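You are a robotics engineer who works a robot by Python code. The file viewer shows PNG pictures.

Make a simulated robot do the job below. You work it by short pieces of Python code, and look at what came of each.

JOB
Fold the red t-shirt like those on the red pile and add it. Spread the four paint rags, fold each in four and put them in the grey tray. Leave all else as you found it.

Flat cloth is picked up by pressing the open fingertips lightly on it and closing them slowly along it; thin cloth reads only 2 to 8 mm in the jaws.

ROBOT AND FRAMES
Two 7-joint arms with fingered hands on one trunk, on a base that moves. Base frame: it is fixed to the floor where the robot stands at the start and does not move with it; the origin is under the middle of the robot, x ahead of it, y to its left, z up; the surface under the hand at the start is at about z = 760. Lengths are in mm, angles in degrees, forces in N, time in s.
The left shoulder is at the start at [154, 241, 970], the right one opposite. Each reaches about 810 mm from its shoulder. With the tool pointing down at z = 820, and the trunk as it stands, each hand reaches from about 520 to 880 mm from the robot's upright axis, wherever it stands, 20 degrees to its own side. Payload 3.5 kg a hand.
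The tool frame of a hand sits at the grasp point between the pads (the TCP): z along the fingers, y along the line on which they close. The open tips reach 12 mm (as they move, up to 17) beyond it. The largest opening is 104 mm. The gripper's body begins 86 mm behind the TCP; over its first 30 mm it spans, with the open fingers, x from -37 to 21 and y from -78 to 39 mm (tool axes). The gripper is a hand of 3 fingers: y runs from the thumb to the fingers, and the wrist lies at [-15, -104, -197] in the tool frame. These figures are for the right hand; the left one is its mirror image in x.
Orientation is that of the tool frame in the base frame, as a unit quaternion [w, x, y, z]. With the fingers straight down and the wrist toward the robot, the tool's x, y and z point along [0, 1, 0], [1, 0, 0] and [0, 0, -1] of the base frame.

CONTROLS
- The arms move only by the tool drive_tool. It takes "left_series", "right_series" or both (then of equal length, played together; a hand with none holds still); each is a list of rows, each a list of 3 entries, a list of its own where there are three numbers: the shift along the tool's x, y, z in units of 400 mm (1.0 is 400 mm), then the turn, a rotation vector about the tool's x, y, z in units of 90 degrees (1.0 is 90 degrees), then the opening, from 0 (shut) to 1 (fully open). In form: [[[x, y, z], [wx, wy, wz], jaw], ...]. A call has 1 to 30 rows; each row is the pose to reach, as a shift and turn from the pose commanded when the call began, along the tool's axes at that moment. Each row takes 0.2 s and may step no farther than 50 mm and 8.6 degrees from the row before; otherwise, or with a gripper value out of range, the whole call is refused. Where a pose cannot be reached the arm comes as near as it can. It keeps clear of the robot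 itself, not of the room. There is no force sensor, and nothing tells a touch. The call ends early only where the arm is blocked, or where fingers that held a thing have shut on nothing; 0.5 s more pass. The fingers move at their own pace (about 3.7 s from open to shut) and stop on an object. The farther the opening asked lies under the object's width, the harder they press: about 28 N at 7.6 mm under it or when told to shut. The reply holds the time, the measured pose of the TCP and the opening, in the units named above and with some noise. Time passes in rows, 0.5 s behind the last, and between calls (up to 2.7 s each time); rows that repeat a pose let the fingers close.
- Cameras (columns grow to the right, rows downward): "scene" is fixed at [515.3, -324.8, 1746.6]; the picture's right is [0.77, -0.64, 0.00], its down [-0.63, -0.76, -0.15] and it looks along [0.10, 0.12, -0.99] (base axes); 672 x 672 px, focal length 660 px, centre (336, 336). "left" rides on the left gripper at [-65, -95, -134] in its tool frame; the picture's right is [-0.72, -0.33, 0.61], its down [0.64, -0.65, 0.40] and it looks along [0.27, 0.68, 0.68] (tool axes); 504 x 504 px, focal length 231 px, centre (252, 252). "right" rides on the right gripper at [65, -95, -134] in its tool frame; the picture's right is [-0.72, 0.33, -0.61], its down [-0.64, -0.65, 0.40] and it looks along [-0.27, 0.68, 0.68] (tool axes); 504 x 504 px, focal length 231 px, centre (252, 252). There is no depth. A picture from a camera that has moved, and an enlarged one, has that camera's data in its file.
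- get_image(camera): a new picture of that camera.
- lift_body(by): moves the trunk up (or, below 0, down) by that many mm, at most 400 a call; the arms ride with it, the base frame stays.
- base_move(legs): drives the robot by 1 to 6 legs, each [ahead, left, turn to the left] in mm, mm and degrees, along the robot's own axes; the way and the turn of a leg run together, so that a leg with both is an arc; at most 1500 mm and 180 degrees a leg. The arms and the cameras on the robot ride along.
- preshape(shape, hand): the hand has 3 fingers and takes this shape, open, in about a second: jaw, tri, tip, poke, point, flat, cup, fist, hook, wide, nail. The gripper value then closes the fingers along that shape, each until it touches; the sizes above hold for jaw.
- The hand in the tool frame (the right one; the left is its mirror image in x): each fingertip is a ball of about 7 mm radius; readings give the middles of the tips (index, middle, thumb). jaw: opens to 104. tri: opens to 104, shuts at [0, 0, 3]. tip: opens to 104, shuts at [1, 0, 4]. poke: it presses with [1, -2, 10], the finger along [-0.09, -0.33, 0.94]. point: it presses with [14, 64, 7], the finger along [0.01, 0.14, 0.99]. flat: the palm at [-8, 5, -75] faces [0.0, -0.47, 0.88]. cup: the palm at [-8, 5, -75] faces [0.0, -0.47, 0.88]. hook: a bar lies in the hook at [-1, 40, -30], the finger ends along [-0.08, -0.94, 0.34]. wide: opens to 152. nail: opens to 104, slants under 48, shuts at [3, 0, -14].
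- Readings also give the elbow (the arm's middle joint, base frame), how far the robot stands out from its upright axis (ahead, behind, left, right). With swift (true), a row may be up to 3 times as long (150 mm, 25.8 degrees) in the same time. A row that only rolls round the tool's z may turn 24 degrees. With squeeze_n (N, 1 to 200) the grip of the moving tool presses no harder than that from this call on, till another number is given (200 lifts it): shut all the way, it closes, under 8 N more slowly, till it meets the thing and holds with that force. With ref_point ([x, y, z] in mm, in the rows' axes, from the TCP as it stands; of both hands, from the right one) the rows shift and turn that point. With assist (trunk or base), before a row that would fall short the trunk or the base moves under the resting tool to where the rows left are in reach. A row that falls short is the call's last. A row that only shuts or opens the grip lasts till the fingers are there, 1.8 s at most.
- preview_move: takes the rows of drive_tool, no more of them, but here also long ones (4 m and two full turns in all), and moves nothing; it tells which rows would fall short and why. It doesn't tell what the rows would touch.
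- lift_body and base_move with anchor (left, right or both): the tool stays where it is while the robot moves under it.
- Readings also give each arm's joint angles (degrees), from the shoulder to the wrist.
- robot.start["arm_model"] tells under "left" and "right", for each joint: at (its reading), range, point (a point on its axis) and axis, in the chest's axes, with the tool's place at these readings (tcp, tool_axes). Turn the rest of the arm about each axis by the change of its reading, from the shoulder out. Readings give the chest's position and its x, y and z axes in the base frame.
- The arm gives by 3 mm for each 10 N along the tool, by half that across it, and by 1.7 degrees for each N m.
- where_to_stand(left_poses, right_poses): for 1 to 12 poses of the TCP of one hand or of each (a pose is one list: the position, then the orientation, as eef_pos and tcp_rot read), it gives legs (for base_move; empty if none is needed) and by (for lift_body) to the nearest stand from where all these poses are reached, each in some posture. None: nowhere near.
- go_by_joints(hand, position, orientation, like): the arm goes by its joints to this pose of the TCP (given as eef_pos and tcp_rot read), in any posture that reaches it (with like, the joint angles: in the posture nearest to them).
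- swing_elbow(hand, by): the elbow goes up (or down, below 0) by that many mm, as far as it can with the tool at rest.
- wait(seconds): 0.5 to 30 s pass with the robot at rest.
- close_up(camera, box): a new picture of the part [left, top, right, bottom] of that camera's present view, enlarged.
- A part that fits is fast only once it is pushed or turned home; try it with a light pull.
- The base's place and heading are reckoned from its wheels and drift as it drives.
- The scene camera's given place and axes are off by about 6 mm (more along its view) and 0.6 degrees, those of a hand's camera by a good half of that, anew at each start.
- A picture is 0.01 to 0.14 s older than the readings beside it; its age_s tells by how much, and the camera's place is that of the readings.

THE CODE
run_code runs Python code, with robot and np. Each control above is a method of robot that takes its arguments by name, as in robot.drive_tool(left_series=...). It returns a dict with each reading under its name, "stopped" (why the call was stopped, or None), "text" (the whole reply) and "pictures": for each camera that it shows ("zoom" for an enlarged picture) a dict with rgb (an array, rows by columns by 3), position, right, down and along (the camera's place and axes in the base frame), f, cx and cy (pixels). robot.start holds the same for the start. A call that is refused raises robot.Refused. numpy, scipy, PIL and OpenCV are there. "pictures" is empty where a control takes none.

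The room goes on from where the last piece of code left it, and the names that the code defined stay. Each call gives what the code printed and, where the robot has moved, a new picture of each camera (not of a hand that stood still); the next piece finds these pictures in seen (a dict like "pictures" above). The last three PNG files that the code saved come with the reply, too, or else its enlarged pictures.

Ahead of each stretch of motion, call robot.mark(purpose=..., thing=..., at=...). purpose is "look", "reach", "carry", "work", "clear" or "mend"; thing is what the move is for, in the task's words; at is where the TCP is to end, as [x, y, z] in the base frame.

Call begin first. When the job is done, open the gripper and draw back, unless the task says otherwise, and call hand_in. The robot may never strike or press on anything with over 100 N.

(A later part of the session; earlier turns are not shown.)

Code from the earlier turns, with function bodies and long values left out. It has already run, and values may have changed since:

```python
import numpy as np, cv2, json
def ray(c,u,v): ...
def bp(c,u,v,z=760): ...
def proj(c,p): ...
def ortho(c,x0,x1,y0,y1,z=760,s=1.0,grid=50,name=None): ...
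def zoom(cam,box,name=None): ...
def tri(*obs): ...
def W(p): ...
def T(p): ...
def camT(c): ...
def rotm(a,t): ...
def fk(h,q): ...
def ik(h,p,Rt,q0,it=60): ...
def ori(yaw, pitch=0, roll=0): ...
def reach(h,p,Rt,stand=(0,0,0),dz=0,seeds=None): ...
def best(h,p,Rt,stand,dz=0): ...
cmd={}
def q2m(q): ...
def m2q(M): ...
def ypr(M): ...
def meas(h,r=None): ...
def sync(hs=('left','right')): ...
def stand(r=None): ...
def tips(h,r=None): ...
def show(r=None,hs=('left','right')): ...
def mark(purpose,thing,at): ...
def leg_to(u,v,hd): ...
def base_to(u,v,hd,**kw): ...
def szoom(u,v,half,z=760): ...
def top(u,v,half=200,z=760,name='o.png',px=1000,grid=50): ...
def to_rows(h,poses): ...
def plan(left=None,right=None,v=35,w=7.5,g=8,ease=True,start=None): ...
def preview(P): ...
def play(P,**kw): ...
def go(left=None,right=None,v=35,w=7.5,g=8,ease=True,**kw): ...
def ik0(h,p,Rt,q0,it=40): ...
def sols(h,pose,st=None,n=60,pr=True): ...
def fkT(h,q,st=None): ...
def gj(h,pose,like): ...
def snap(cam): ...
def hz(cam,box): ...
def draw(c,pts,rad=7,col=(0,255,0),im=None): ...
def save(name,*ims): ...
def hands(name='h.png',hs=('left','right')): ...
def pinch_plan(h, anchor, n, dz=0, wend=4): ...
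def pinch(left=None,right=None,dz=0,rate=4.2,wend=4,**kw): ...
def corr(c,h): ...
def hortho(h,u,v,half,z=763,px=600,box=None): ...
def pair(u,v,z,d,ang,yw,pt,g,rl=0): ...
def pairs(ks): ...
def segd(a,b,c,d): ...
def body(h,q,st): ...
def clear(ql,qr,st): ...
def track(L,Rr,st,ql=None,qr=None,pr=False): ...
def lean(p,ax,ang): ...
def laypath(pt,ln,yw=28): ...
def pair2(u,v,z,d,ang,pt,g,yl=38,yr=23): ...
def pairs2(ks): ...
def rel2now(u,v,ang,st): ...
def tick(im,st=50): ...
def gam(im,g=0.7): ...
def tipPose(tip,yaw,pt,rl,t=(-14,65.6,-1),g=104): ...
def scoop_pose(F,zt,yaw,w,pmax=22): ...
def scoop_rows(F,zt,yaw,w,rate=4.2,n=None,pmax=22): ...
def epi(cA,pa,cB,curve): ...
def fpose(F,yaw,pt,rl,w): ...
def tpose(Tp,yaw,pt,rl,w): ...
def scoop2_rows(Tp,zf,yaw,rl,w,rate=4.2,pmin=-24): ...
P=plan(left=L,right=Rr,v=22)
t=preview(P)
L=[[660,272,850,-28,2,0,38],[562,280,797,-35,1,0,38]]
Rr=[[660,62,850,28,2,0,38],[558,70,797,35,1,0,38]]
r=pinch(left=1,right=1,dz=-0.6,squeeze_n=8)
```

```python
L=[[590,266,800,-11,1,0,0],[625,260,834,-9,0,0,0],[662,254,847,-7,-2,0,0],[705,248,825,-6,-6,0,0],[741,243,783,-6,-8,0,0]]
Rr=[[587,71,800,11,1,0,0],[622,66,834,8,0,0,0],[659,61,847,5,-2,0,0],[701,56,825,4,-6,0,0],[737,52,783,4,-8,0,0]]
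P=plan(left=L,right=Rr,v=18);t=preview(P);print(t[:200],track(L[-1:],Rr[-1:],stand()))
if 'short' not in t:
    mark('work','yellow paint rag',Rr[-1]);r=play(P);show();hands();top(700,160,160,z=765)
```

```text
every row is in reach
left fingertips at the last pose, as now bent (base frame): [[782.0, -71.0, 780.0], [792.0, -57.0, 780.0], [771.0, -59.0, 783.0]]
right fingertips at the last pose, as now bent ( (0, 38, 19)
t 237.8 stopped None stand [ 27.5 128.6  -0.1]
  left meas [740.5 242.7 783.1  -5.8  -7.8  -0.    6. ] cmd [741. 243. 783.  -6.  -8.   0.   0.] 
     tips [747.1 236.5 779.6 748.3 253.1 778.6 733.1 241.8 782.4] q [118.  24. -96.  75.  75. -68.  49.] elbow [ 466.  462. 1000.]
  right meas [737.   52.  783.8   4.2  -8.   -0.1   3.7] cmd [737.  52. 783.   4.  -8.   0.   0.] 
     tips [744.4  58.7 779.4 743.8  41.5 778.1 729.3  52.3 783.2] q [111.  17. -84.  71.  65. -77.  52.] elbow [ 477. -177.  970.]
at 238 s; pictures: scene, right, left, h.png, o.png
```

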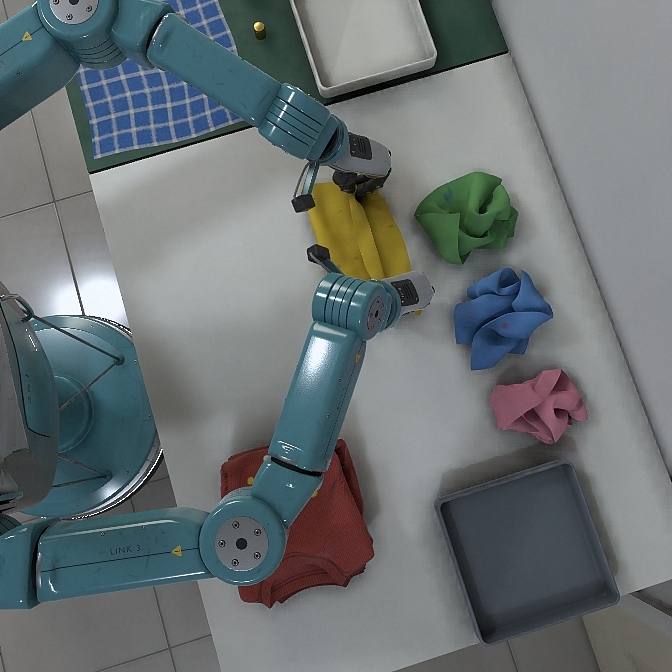

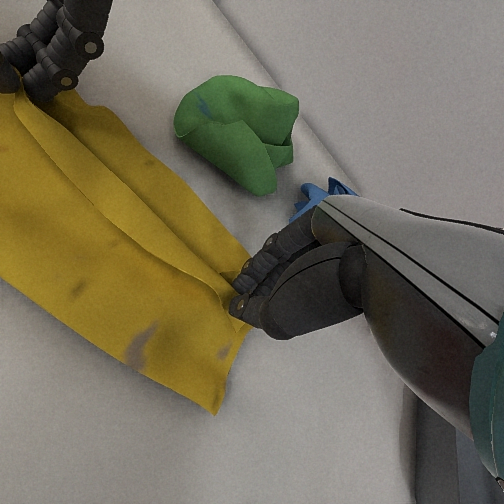

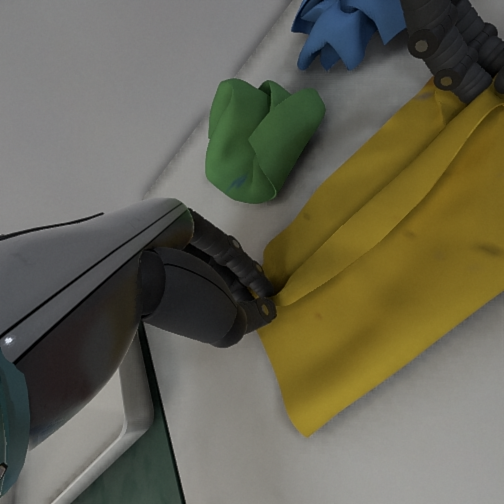

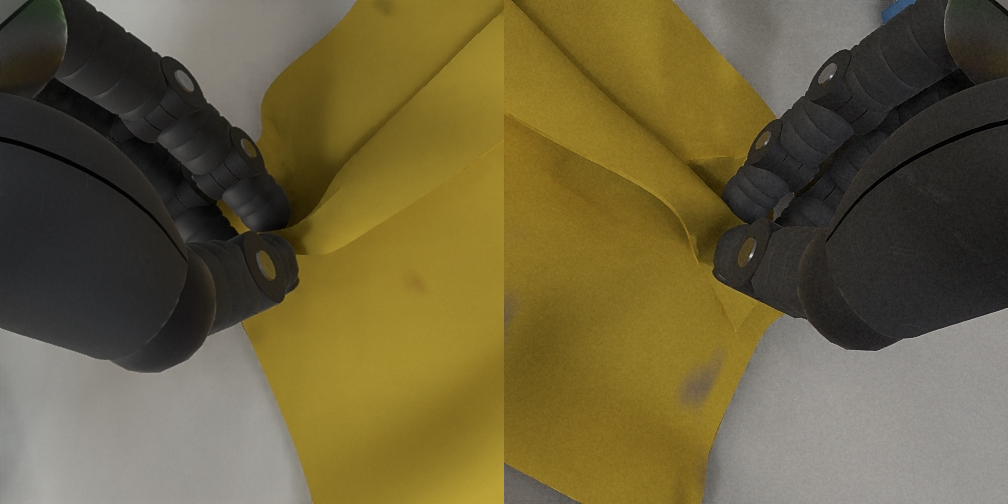

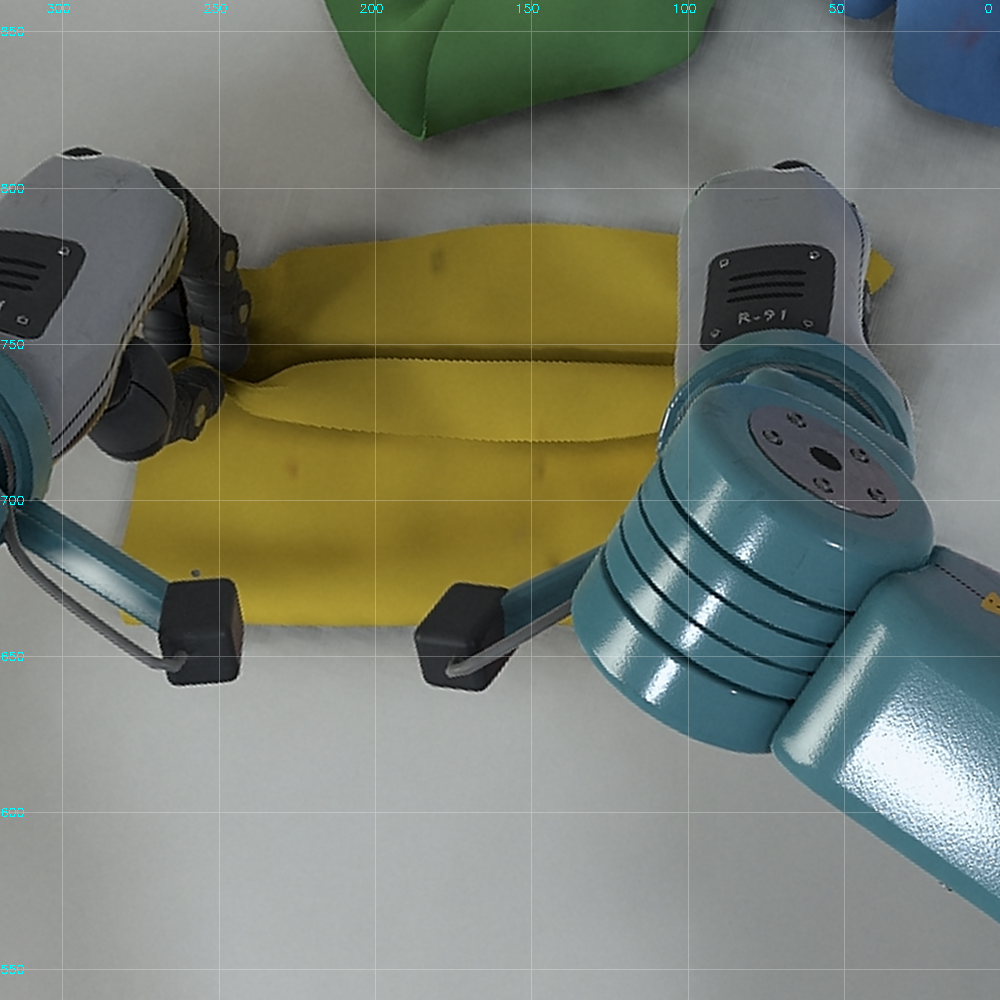

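```python
L=[[752,242,780,-6,-4,0,24],[790,236,779,-6,3,0,28],[800,238,815,-10,6,0,34]]
Rr=[[748,52,780,4,-4,0,24],[786,54,779,6,3,0,28],[796,50,815,10,6,0,34]]
P=plan(left=L,right=Rr,v=13,g=5.5);t=preview(P);print(t[:200],track(L,Rr,stand()))
if 'short' not in t:
    mark('clear','yellow paint rag',Rr[-1]);r=play(P);show(hs=());top(720,160,160,z=765)
```

```text
every row is in reach
left fingertips at the last pose, as now bent (base frame): [[834.0, -98.0, 813.0], [842.0, -84.0, 813.0], [824.0, -86.0, 812.0]]
right fingertips at the last pose, as now bent ( (0, 40, 18)
t 240.8 stopped None stand [ 27.6 128.5  -0.1]
at 241 s; pictures: scene, right, left, o.png
```

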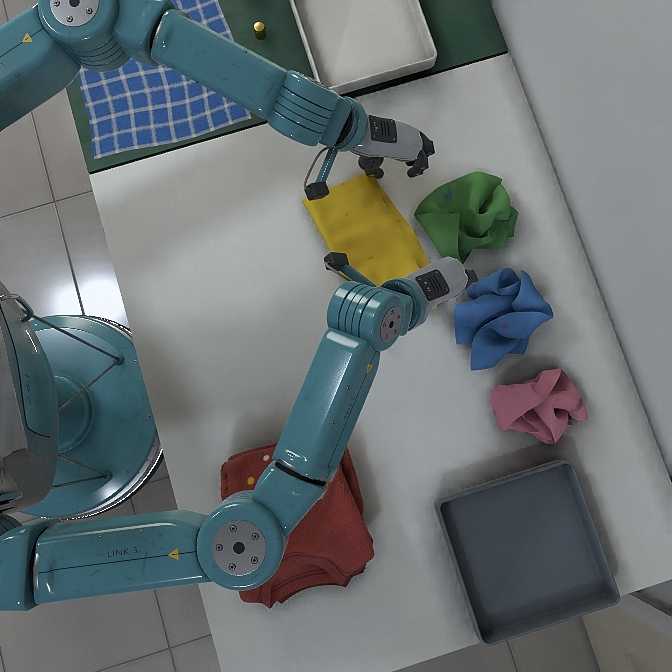

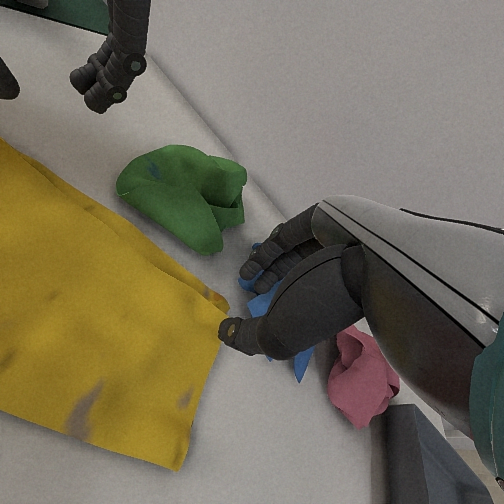

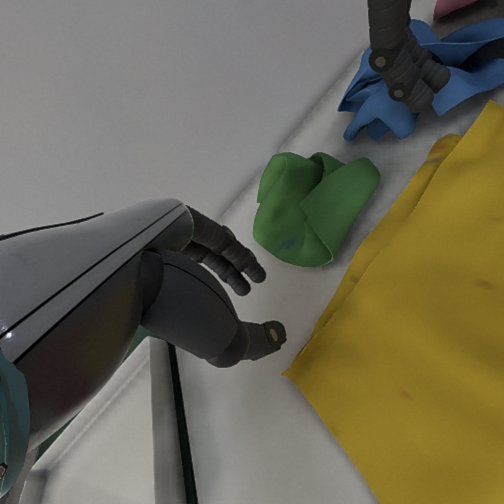

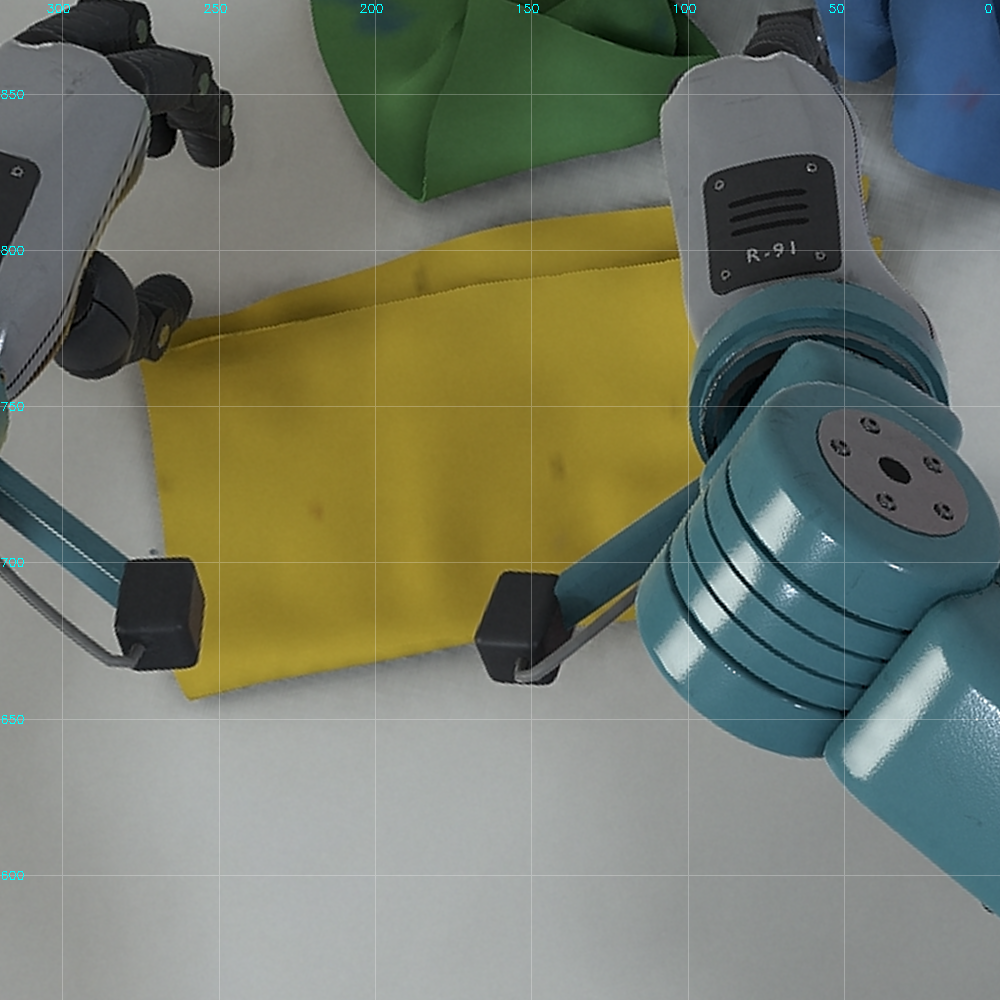

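```python
mark('reach','yellow paint rag',[755,35,805])
L=[[720,330,890,-15,6,0,36],[590,450,930,-20,8,0,38]]
Rr=[[750,62,835,50,5,0,38],[702,72,812,98,4,0,42]]
P=plan(left=L,right=Rr,v=30);t=preview(P);print(t[:200])
if 'short' not in t:
    r=play(P);r=base_to(80,85,0);show();top(740,140,160,z=765);save('a.png',hortho('right',755,45,80,z=764,box=[100,160,380,440]))
```

```text
every row is in reach
left fingertips at the last pose, as now bent (base frame): [[731.0, 167.0, 929.0], [743.0, 179.0, 929.0], [701.0, 204.0, 924.0]]
right fingertips at the last pose, as now bent (
t 245.3 stopped None stand [79.  78.6  0.2]
  left meas [642.8 405.5 930.1 -19.9   8.1  -0.2  38.4] cmd [642.8 405.5 930.1 -19.9   8.1  -0.2  38. ] 
     tips [665.9 390.7 929.5 671.  407.  930.2 617.9 414.3 923.7] q [132.  79. -84. 117.  90. -69.  21.] elbow [ 312.  612. 1004.]
  right meas [755.   28.2 813.2  98.    4.1  -0.1  40.7] cmd [755.   28.2 813.2  98.    4.1  -0.1  42. ] 
     tips [744.7  55.1 811.5 762.   57.2 811.2 759.    1.4 808.1] q [107.  12. -66.  45. 108. -85. -66.] elbow [ 534. -198.  955.]
at 245 s; pictures: scene, right, left, o.png, a.png
```

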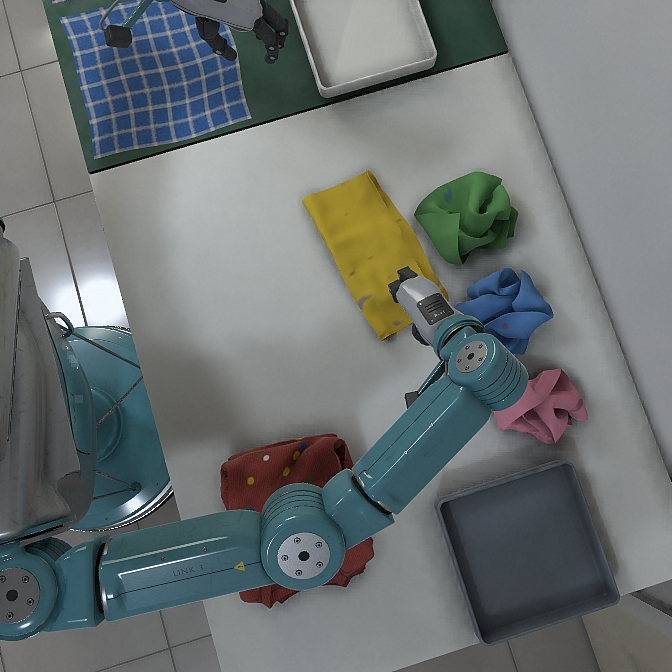

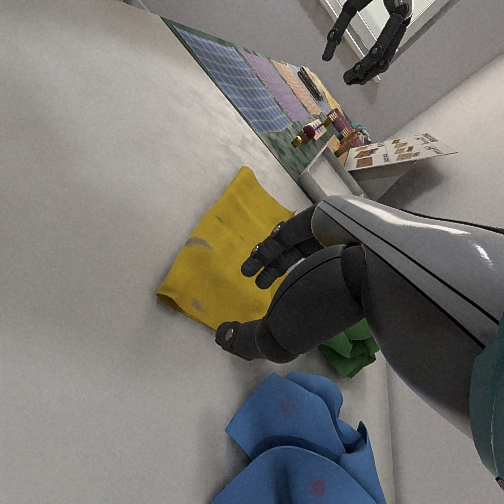

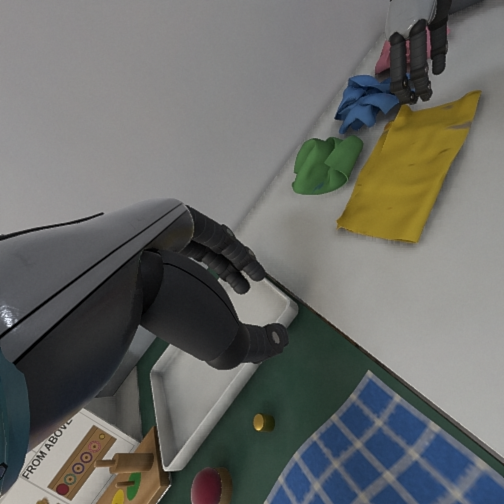

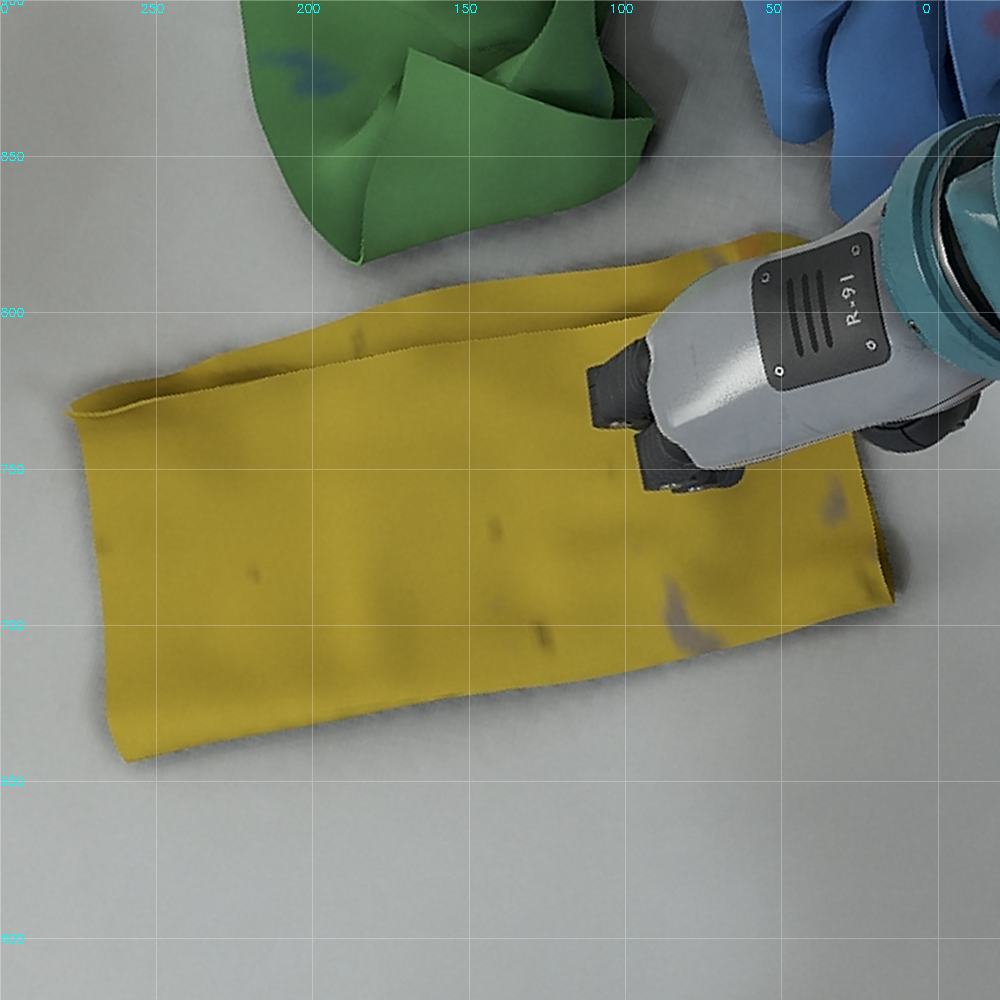

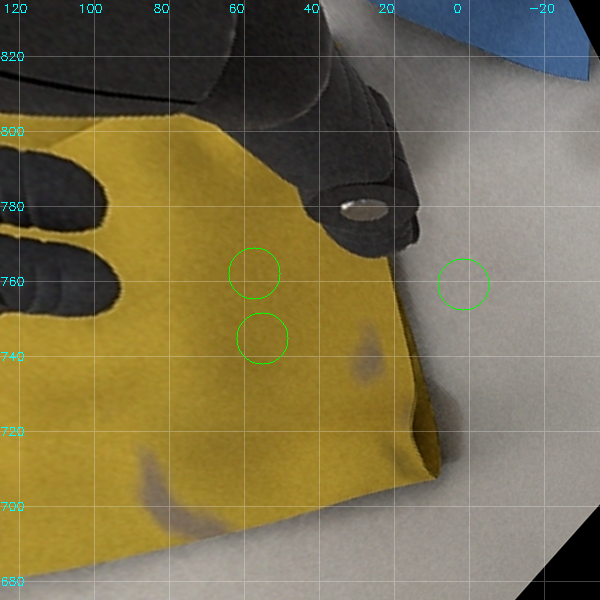

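```python
import inspect
show()
```

```text
t 245.3 stopped None stand [79.  78.6  0.2]
  left meas [642.8 405.5 930.1 -19.9   8.1  -0.2  38.4] cmd [642.8 405.5 930.1 -19.9   8.1  -0.2  38. ] 
     tips [665.9 390.7 929.5 671.  407.  930.2 617.9 414.3 923.7] q [132.  79. -84. 117.  90. -69.  21.] elbow [ 312.  612. 1004.]
  right meas [755.   28.2 813.2  98.    4.1  -0.1  40.7] cmd [755.   28.2 813.2  98.    4.1  -0.1  42. ] 
     tips [744.7  55.1 811.5 762.   57.2 811.2 759.    1.4 808.1] q [107.  12. -66.  45. 108. -85. -66.] elbow [ 534. -198.  955.]
at 245 s; pictures: none, as the robot has not moved
```

```python
top(720,0,450,name='a.png')
save('b.png',hortho('right',755,30,90,z=765))
top(740,140,180,name='c.png')
```

```text
Traceback (most recent call last):
  File "code107", line 1, in <module>
    top(720,0,450,name='a.png')
    ~~~^^^^^^^^^^^^^^^^^^^^^^^^
  File "code8", line 8, in top
    c=szoom(u,v,half,z);ortho(c,u-half,u+half,v-half,v+half,z=z,s=px/(2*half),grid=grid,name=name);return c
  File "code8", line 6, in szoom
    return camT(zoom('scene',[l,t,l+n,t+n]))
                ~~~~^^^^^^^^^^^^^^^^^^^^^^^
  File "code2", line 5, in zoom
    z=robot.close_up(camera=cam,box=[int(b) for b in box])['pictures']['zoom']
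      ~~~~~~~~~~~~~~^^^^^^^^^^^^^^^^^^^^^^^^^^^^^^^^^^^^^^
Refused: -99 is not a number from 0 to 672
at 245 s; pictures: none, as the robot has not moved
```

```python
c=snap('scene')
ortho(c,330,1080,-480,450,z=760,s=1.1,grid=100,name='a.png')
save('b.png',hortho('right',755,30,90,z=765))
top(740,140,180,name='c.png')
```

```text
at 245 s; pictures: a.png, b.png, c.png
```

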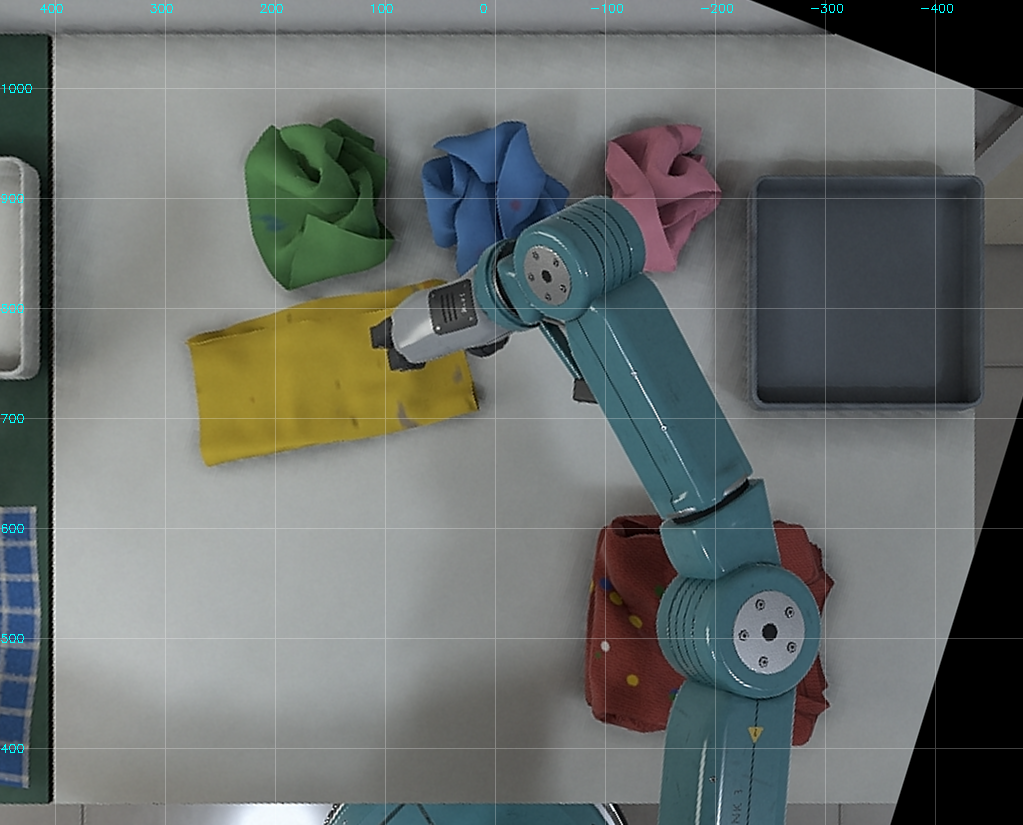

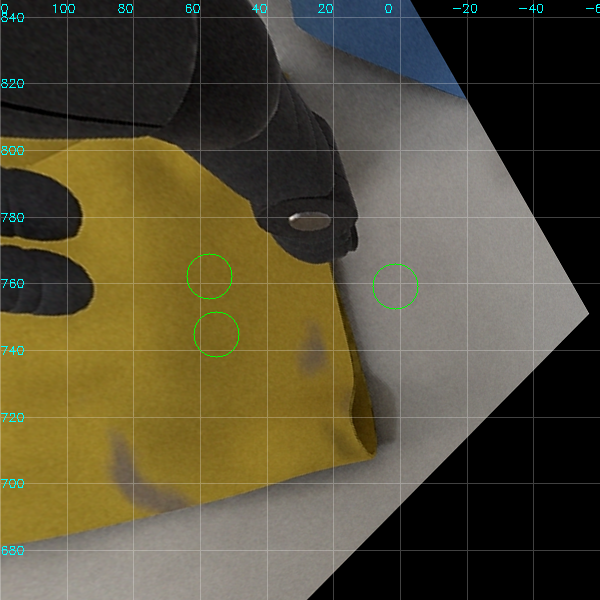

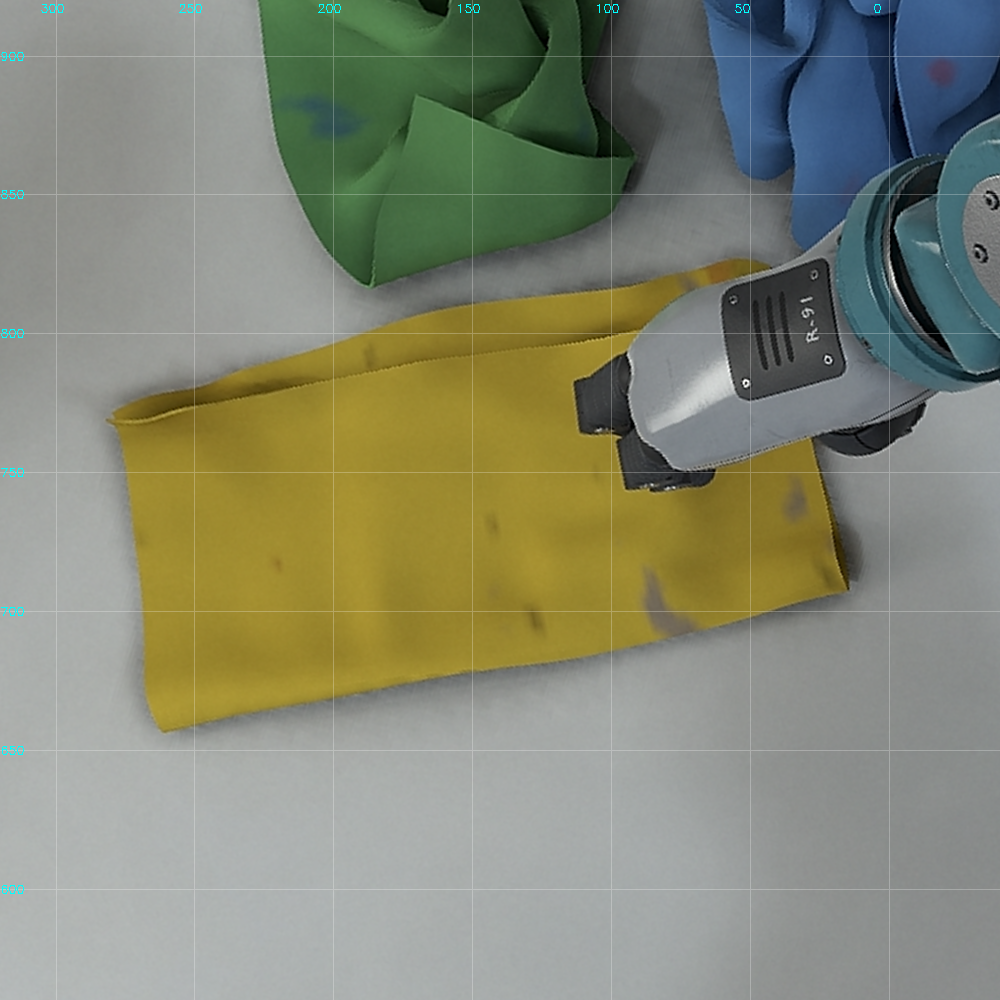

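```python
F=np.array([757,61,769.])
p0=scoop_pose(F,764,100,38);print(p0)
A=scoop_rows(F,764,100,38);print(A.round(1))
pa=p0.copy();pa[2]+=14
P=plan(right=[pa,p0],v=22);print(preview({'right':np.vstack([P['right'],A])}))
# fold path preview
st=dict(cmd);st['right']=A[-1]
K=[[755,66,800,100,15,0,0],[748,100,835,100,8,-4,0],[738,150,848,100,0,-8,0],[728,200,825,99,0,-10,0],[722,230,787,98,0,-10,0]]
P2=plan(right=K,start=st,v=30)
q=[107,12,-66,45,108,-85,-66]
for p in P2['right']:
    q,e,m=reach('right',p[:3],ori(*p[3:6]),stand(),0,q);print(p.round(),q.round(),round(e),round(m))
```

```text
[761.7  34.6 770.1 100.    6.3   0.   38. ]
[[761.3  36.7 770.1 100.    6.8   0.   33.8]
 [760.9  38.7 770.1 100.    7.5   0.   29.6]
 [760.6  40.8 770.1 100.    8.3   0.   25.3]
 [760.2  42.8 770.  100.    9.2   0.   21.1]
 [759.8  44.8 770.  100.   10.5   0.   16.9]
 [759.5  46.9 770.  100.   12.1   0.   12.7]
 [759.1  48.8 770.  100.   14.3   0.    8.4]
 [758.8  50.8 769.9 100.   17.6   0.    4.2]
 [758.8  50.9 769.9 100.   17.8   0.    0. ]
 [758.8  50.9 769.9 100.   17.8   0.    0. ]]
every row is in reach
right fingertips at the last pose, as now bent (base frame): [[719.0, -217.0, 775.0], [736.0, -221.0, 775.0], [714.0, -271.0, 759.0]]
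[757.  56. 782. 100.  17.   0.   0.] [100.   8. -56.  35. 109. -85. -77.] 0 30
[754.  70. 805. 100.  14.  -0.   0.] [102.   7. -57.  38. 107. -85. -72.] 0 30
[751.  87. 826. 100.  11.  -2.   0.] [105.   7. -59.  43. 105. -83. -66.] 0 30
[746. 110. 839. 100.   6.  -5.   0.] [108.   5. -63.  47. 103. -80. -61.] 0 28
[741. 135. 846. 100.   1.  -7.   0.] [111.   1. -68.  47. 102. -78. -58.] 0 24
[736. 161. 846. 100.   0.  -9.   0.] [112.  -2. -70.  47. 101. -76. -56.] 0 21
[731. 185. 835.  99.   0. -10.   0.] [112.  -4. -72.  47. 100. -72. -54.] 0 19
[727. 207. 819.  99.   0. -10.   0.] [111.  -7. -73.  45.  99. -69. -53.] 0 16
[723. 223. 799.  98.   0. -10.   0.] [109. -10. -75.  43.  98. -67. -53.] 0 13
[722. 230. 787.  98.   0. -10.   0.] [108. -11. -76.  42.  98. -65. -53.] 0 12
at 245 s; pictures: scene
```

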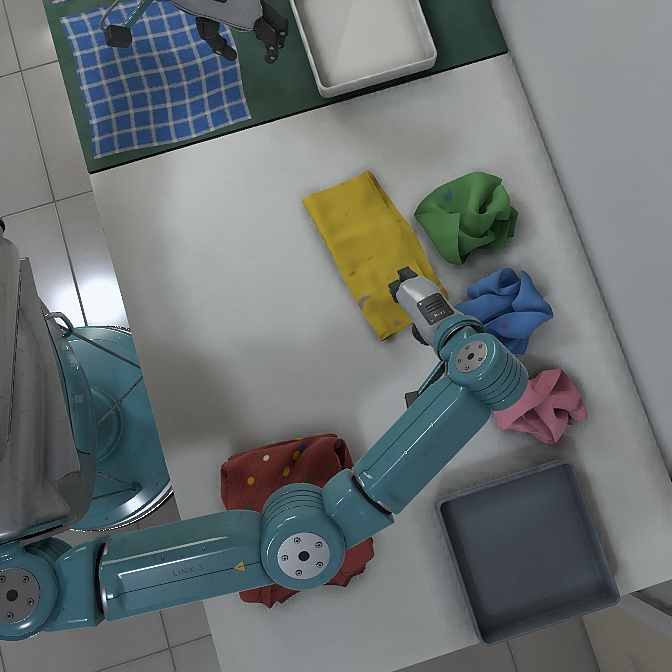

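```python
mark('reach','yellow rag',A[-1][:3])
play(P);show(hs=['right'])
r=play({'right':A},squeeze_n=10);show(hs=['right'])
save('b.png',hz('right',[134,195,354,415])['rgb'])
```

```text
t 246.6 stopped None stand [79.3 78.4  0.2]
  right meas [761.5  34.7 775.   99.9   6.3  -0.2  38.9] cmd [761.7  34.6 770.1 100.    6.3   0.   38. ] 
     tips [751.1  59.1 774.1 767.7  62.6 773.7 766.2   8.7 768.7] q [104.   8. -65.  36. 107. -85. -75.] elbow [ 534. -177.  939.]
t 249.1 stopped None stand [79.3 78.4  0.2]
  right meas [758.5  50.6 770.9 100.2  17.6  -0.2   9. ] cmd [758.8  50.9 769.9 100.   17.8   0.    0. ] 
     tips [751.   57.5 770.7 768.   61.7 772.4 758.6  46.8 770.1] q [ 99.   8. -59.  33. 112. -84. -80.] elbow [ 532. -178.  920.]
at 250 s; pictures: scene, right, b.png
```

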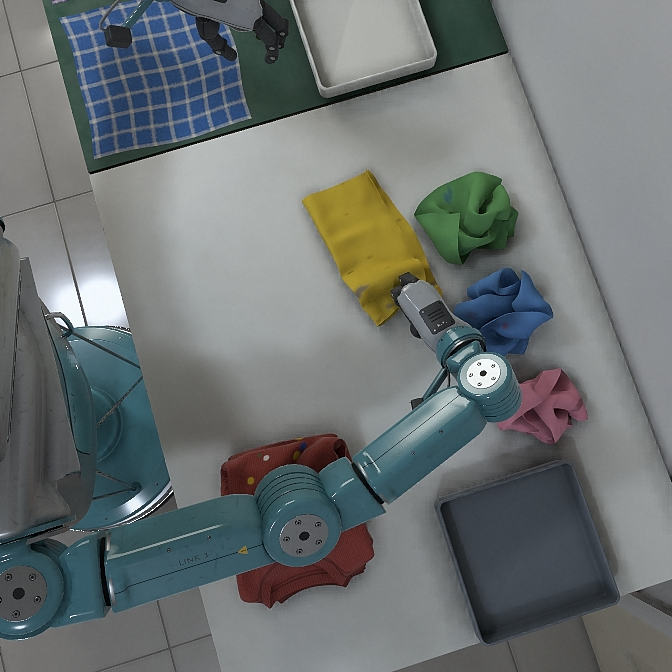

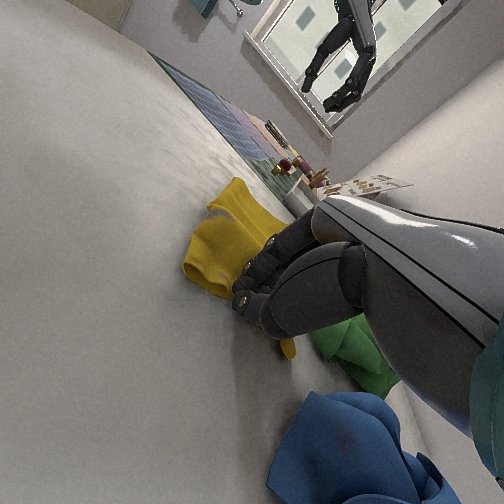

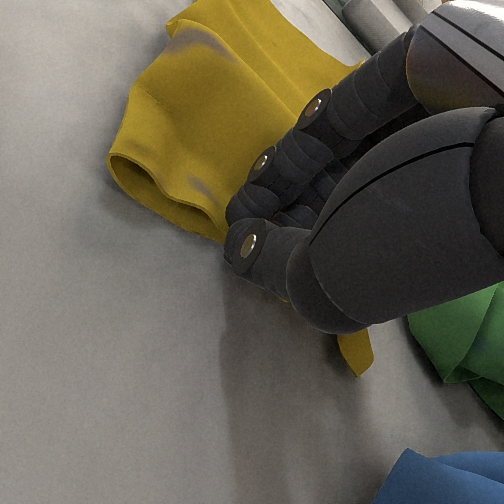

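```python
mark('work','yellow rag',[738,150,848])
go(right=[[756,62,800,100,15,0,0],[749,95,836,100,8,-4,0],[742,130,850,100,2,-7,0]],v=28);show(hs=['right'])
save('b.png',hz('right',[134,175,374,415])['rgb'])
top(740,140,180,name='c.png')
```

```text
STOPPED stopped in row 5 (right hand): the held thing left the tool; the commanded pose is now the measured one
t 251.2 stopped stopped in row 5 (right hand): the held thing left the tool; the commanded pose is now the measured one stand [79.3 78.4  0.2]
  right meas [745.1 113.5 845.  100.    4.8  -5.8   0. ] cmd [745.1 113.5 845.  100.    4.8  -5.8   0. ] 
     tips [739.3 117.6 840.9 755.7 118.4 842.8 746.1 110.4 841.5] q [109.   5. -67.  48. 105. -79. -60.] elbow [ 536. -159.  970.]
at 251 s; pictures: scene, right, b.png, c.png
```

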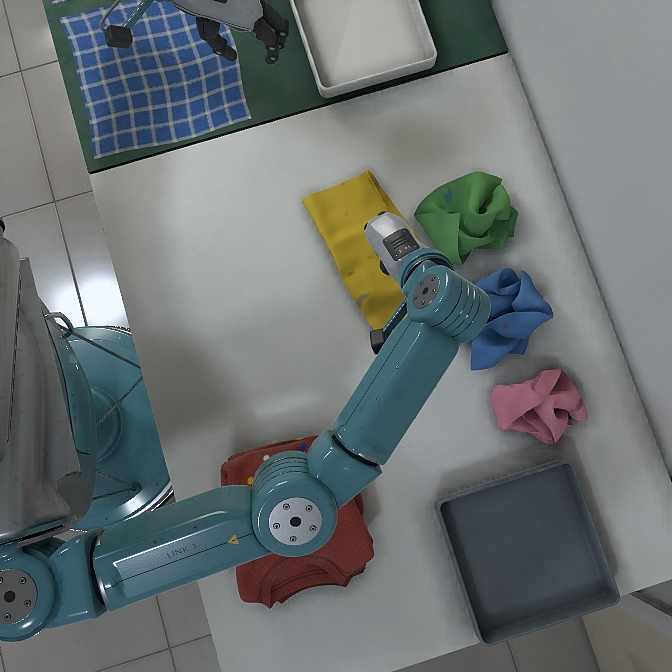

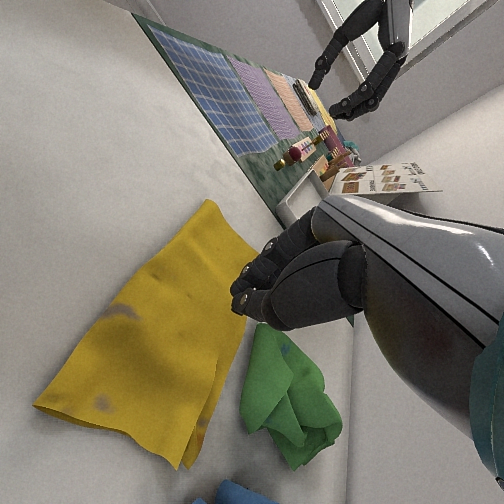

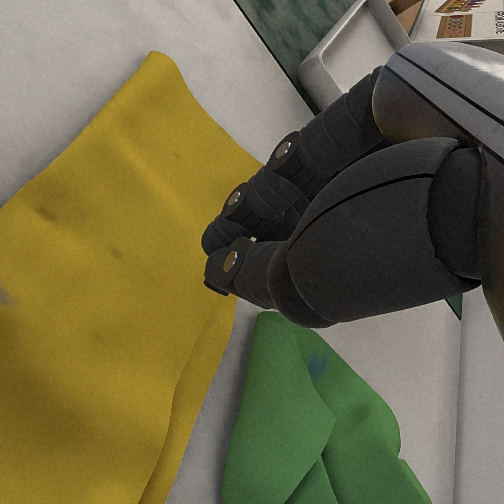

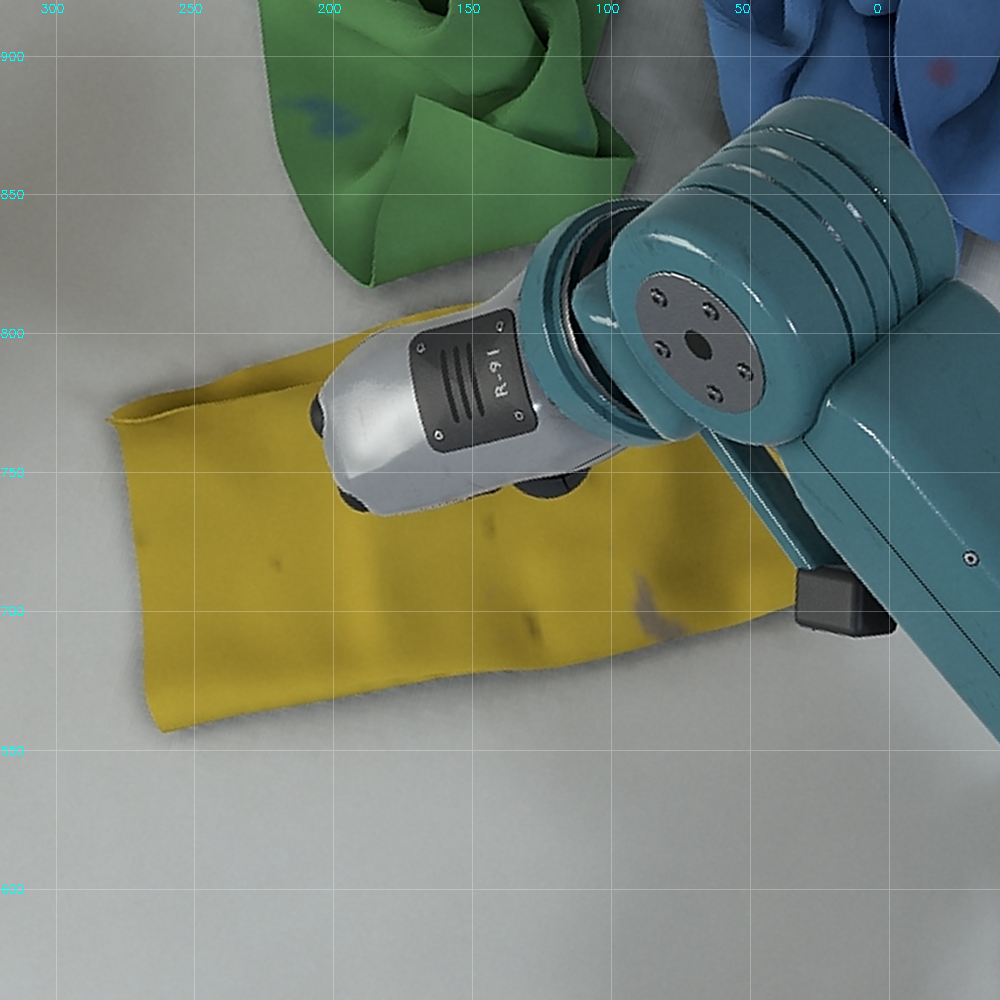

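```python
save('b.png',hortho('right',755,50,90,z=765,px=900,box=[0,250,254,504]))
```

```text
at 251 s; pictures: b.png
```

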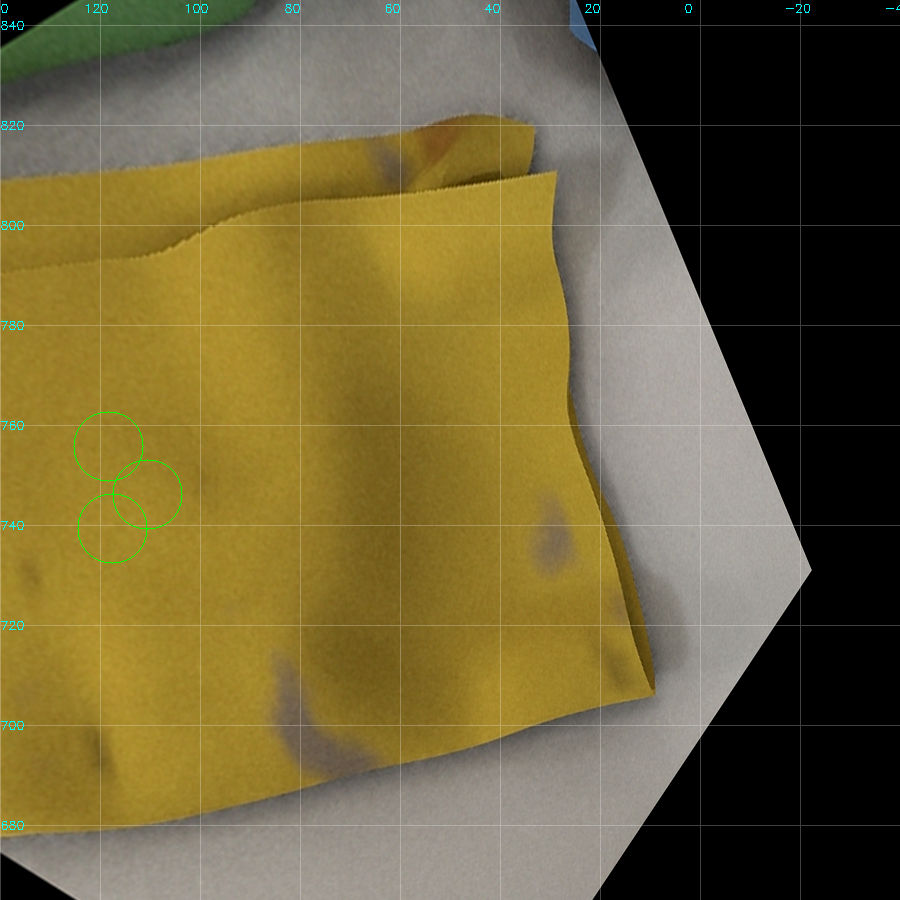

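```python
mark('mend','yellow rag',[762,43,769.5])
go(right=[[757,62,815,100,3,0,34],[762,43,786,100,3,0,42],[762,43,769.5,100,3,0,42]],v=25,g=7);show(hs=['right'])
save('b.png',hz('right',[154,215,334,395])['rgb'])
```

```text
t 253.6 stopped None stand [79.3 78.4  0.2]
  right meas [761.5  43.  773.5 100.    2.9  -0.1  42.8] cmd [762.   43.  769.5 100.    3.    0.   42. ] 
     tips [750.5  69.4 769.9 767.7  72.9 770.7 766.   16.2 768.1] q [104.   6. -66.  35. 104. -85. -74.] elbow [ 535. -164.  944.]
at 254 s; pictures: scene, right, b.png
```

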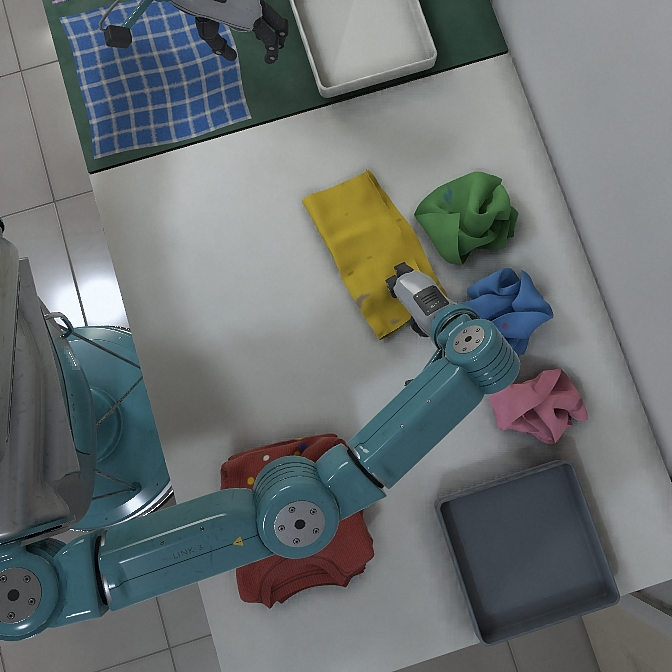

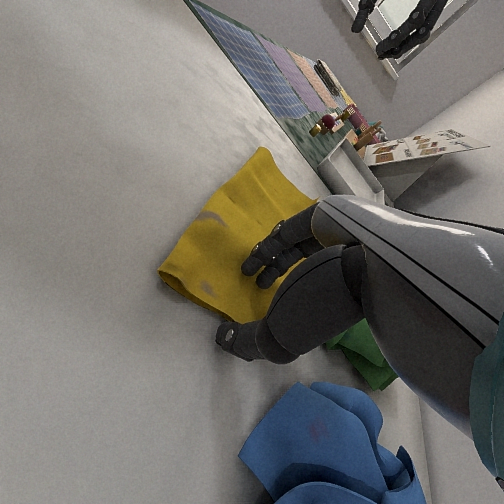

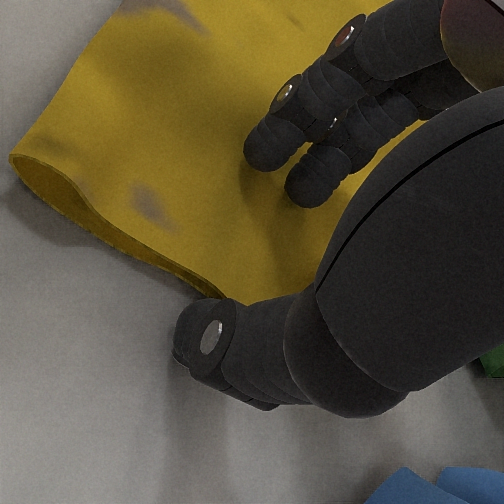

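```python
r=pinch(right=1,dz=-0.4,squeeze_n=8);show(hs=['right'])
save('b.png',hz('right',[154,215,334,395])['rgb'])
```

```text
t 256.3 stopped None stand [79.3 78.5  0.2]
  right meas [758.7  61.8 770.9 100.1   3.2   0.   16.1] cmd [758.7  61.7 770.1 100.    3.    0.    0. ] 
     tips [751.6  70.7 769.2 767.   76.9 769.9 760.7  55.5 770.1] q [104.   4. -65.  34. 104. -84. -73.] elbow [ 534. -153.  942.]
at 256 s; pictures: scene, right, b.png
```

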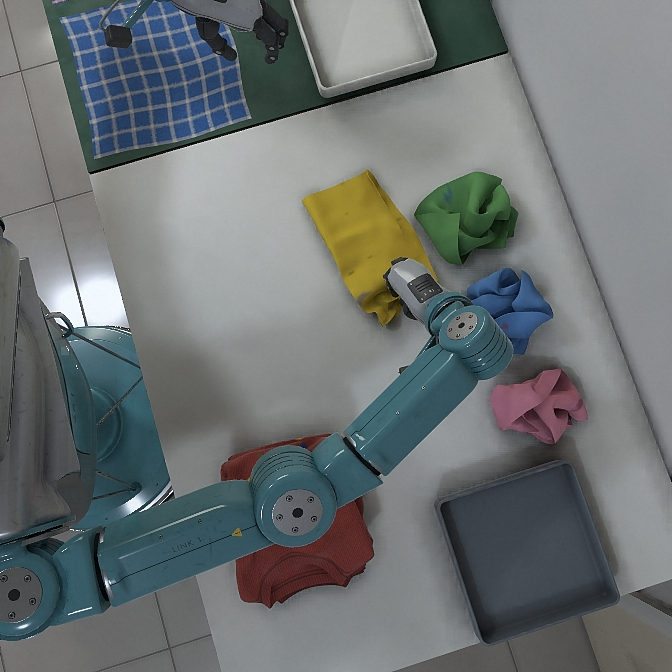

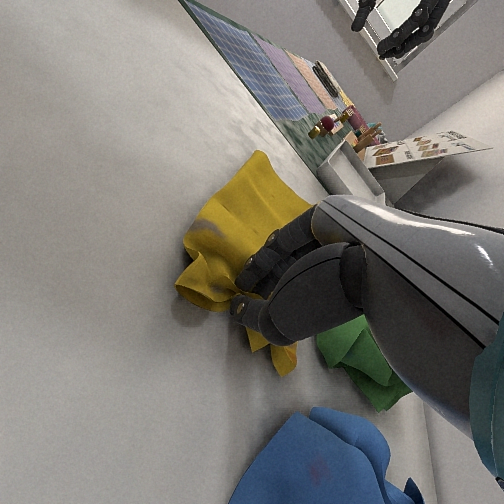

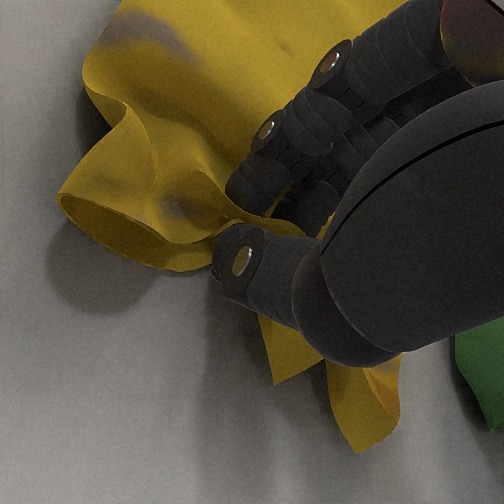

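```python
mark('work','yellow rag',[726,228,789])
go(right=[[756,70,800,100,3,0,0],[750,98,834,100,3,-4,0],[741,148,848,100,2,-7,0],[732,195,828,99,0,-9,0]],v=28);show(hs=['right'])
save('b.png',hz('right',[114,175,354,415])['rgb'])
top(740,180,180,name='c.png')
```

```text
t 258.5 stopped None stand [79.3 78.4  0.2]
  right meas [732.1 195.  828.   99.    0.   -9.   11. ] cmd [732. 195. 828.  99.   0.  -9.   0.] 
     tips [725.6 204.  824.9 741.3 207.2 826.6 731.7 189.2 826.9] q [115.  -6. -82.  43. 111. -68. -57.] elbow [529. -99. 992.]
at 259 s; pictures: scene, right, b.png, c.png
```

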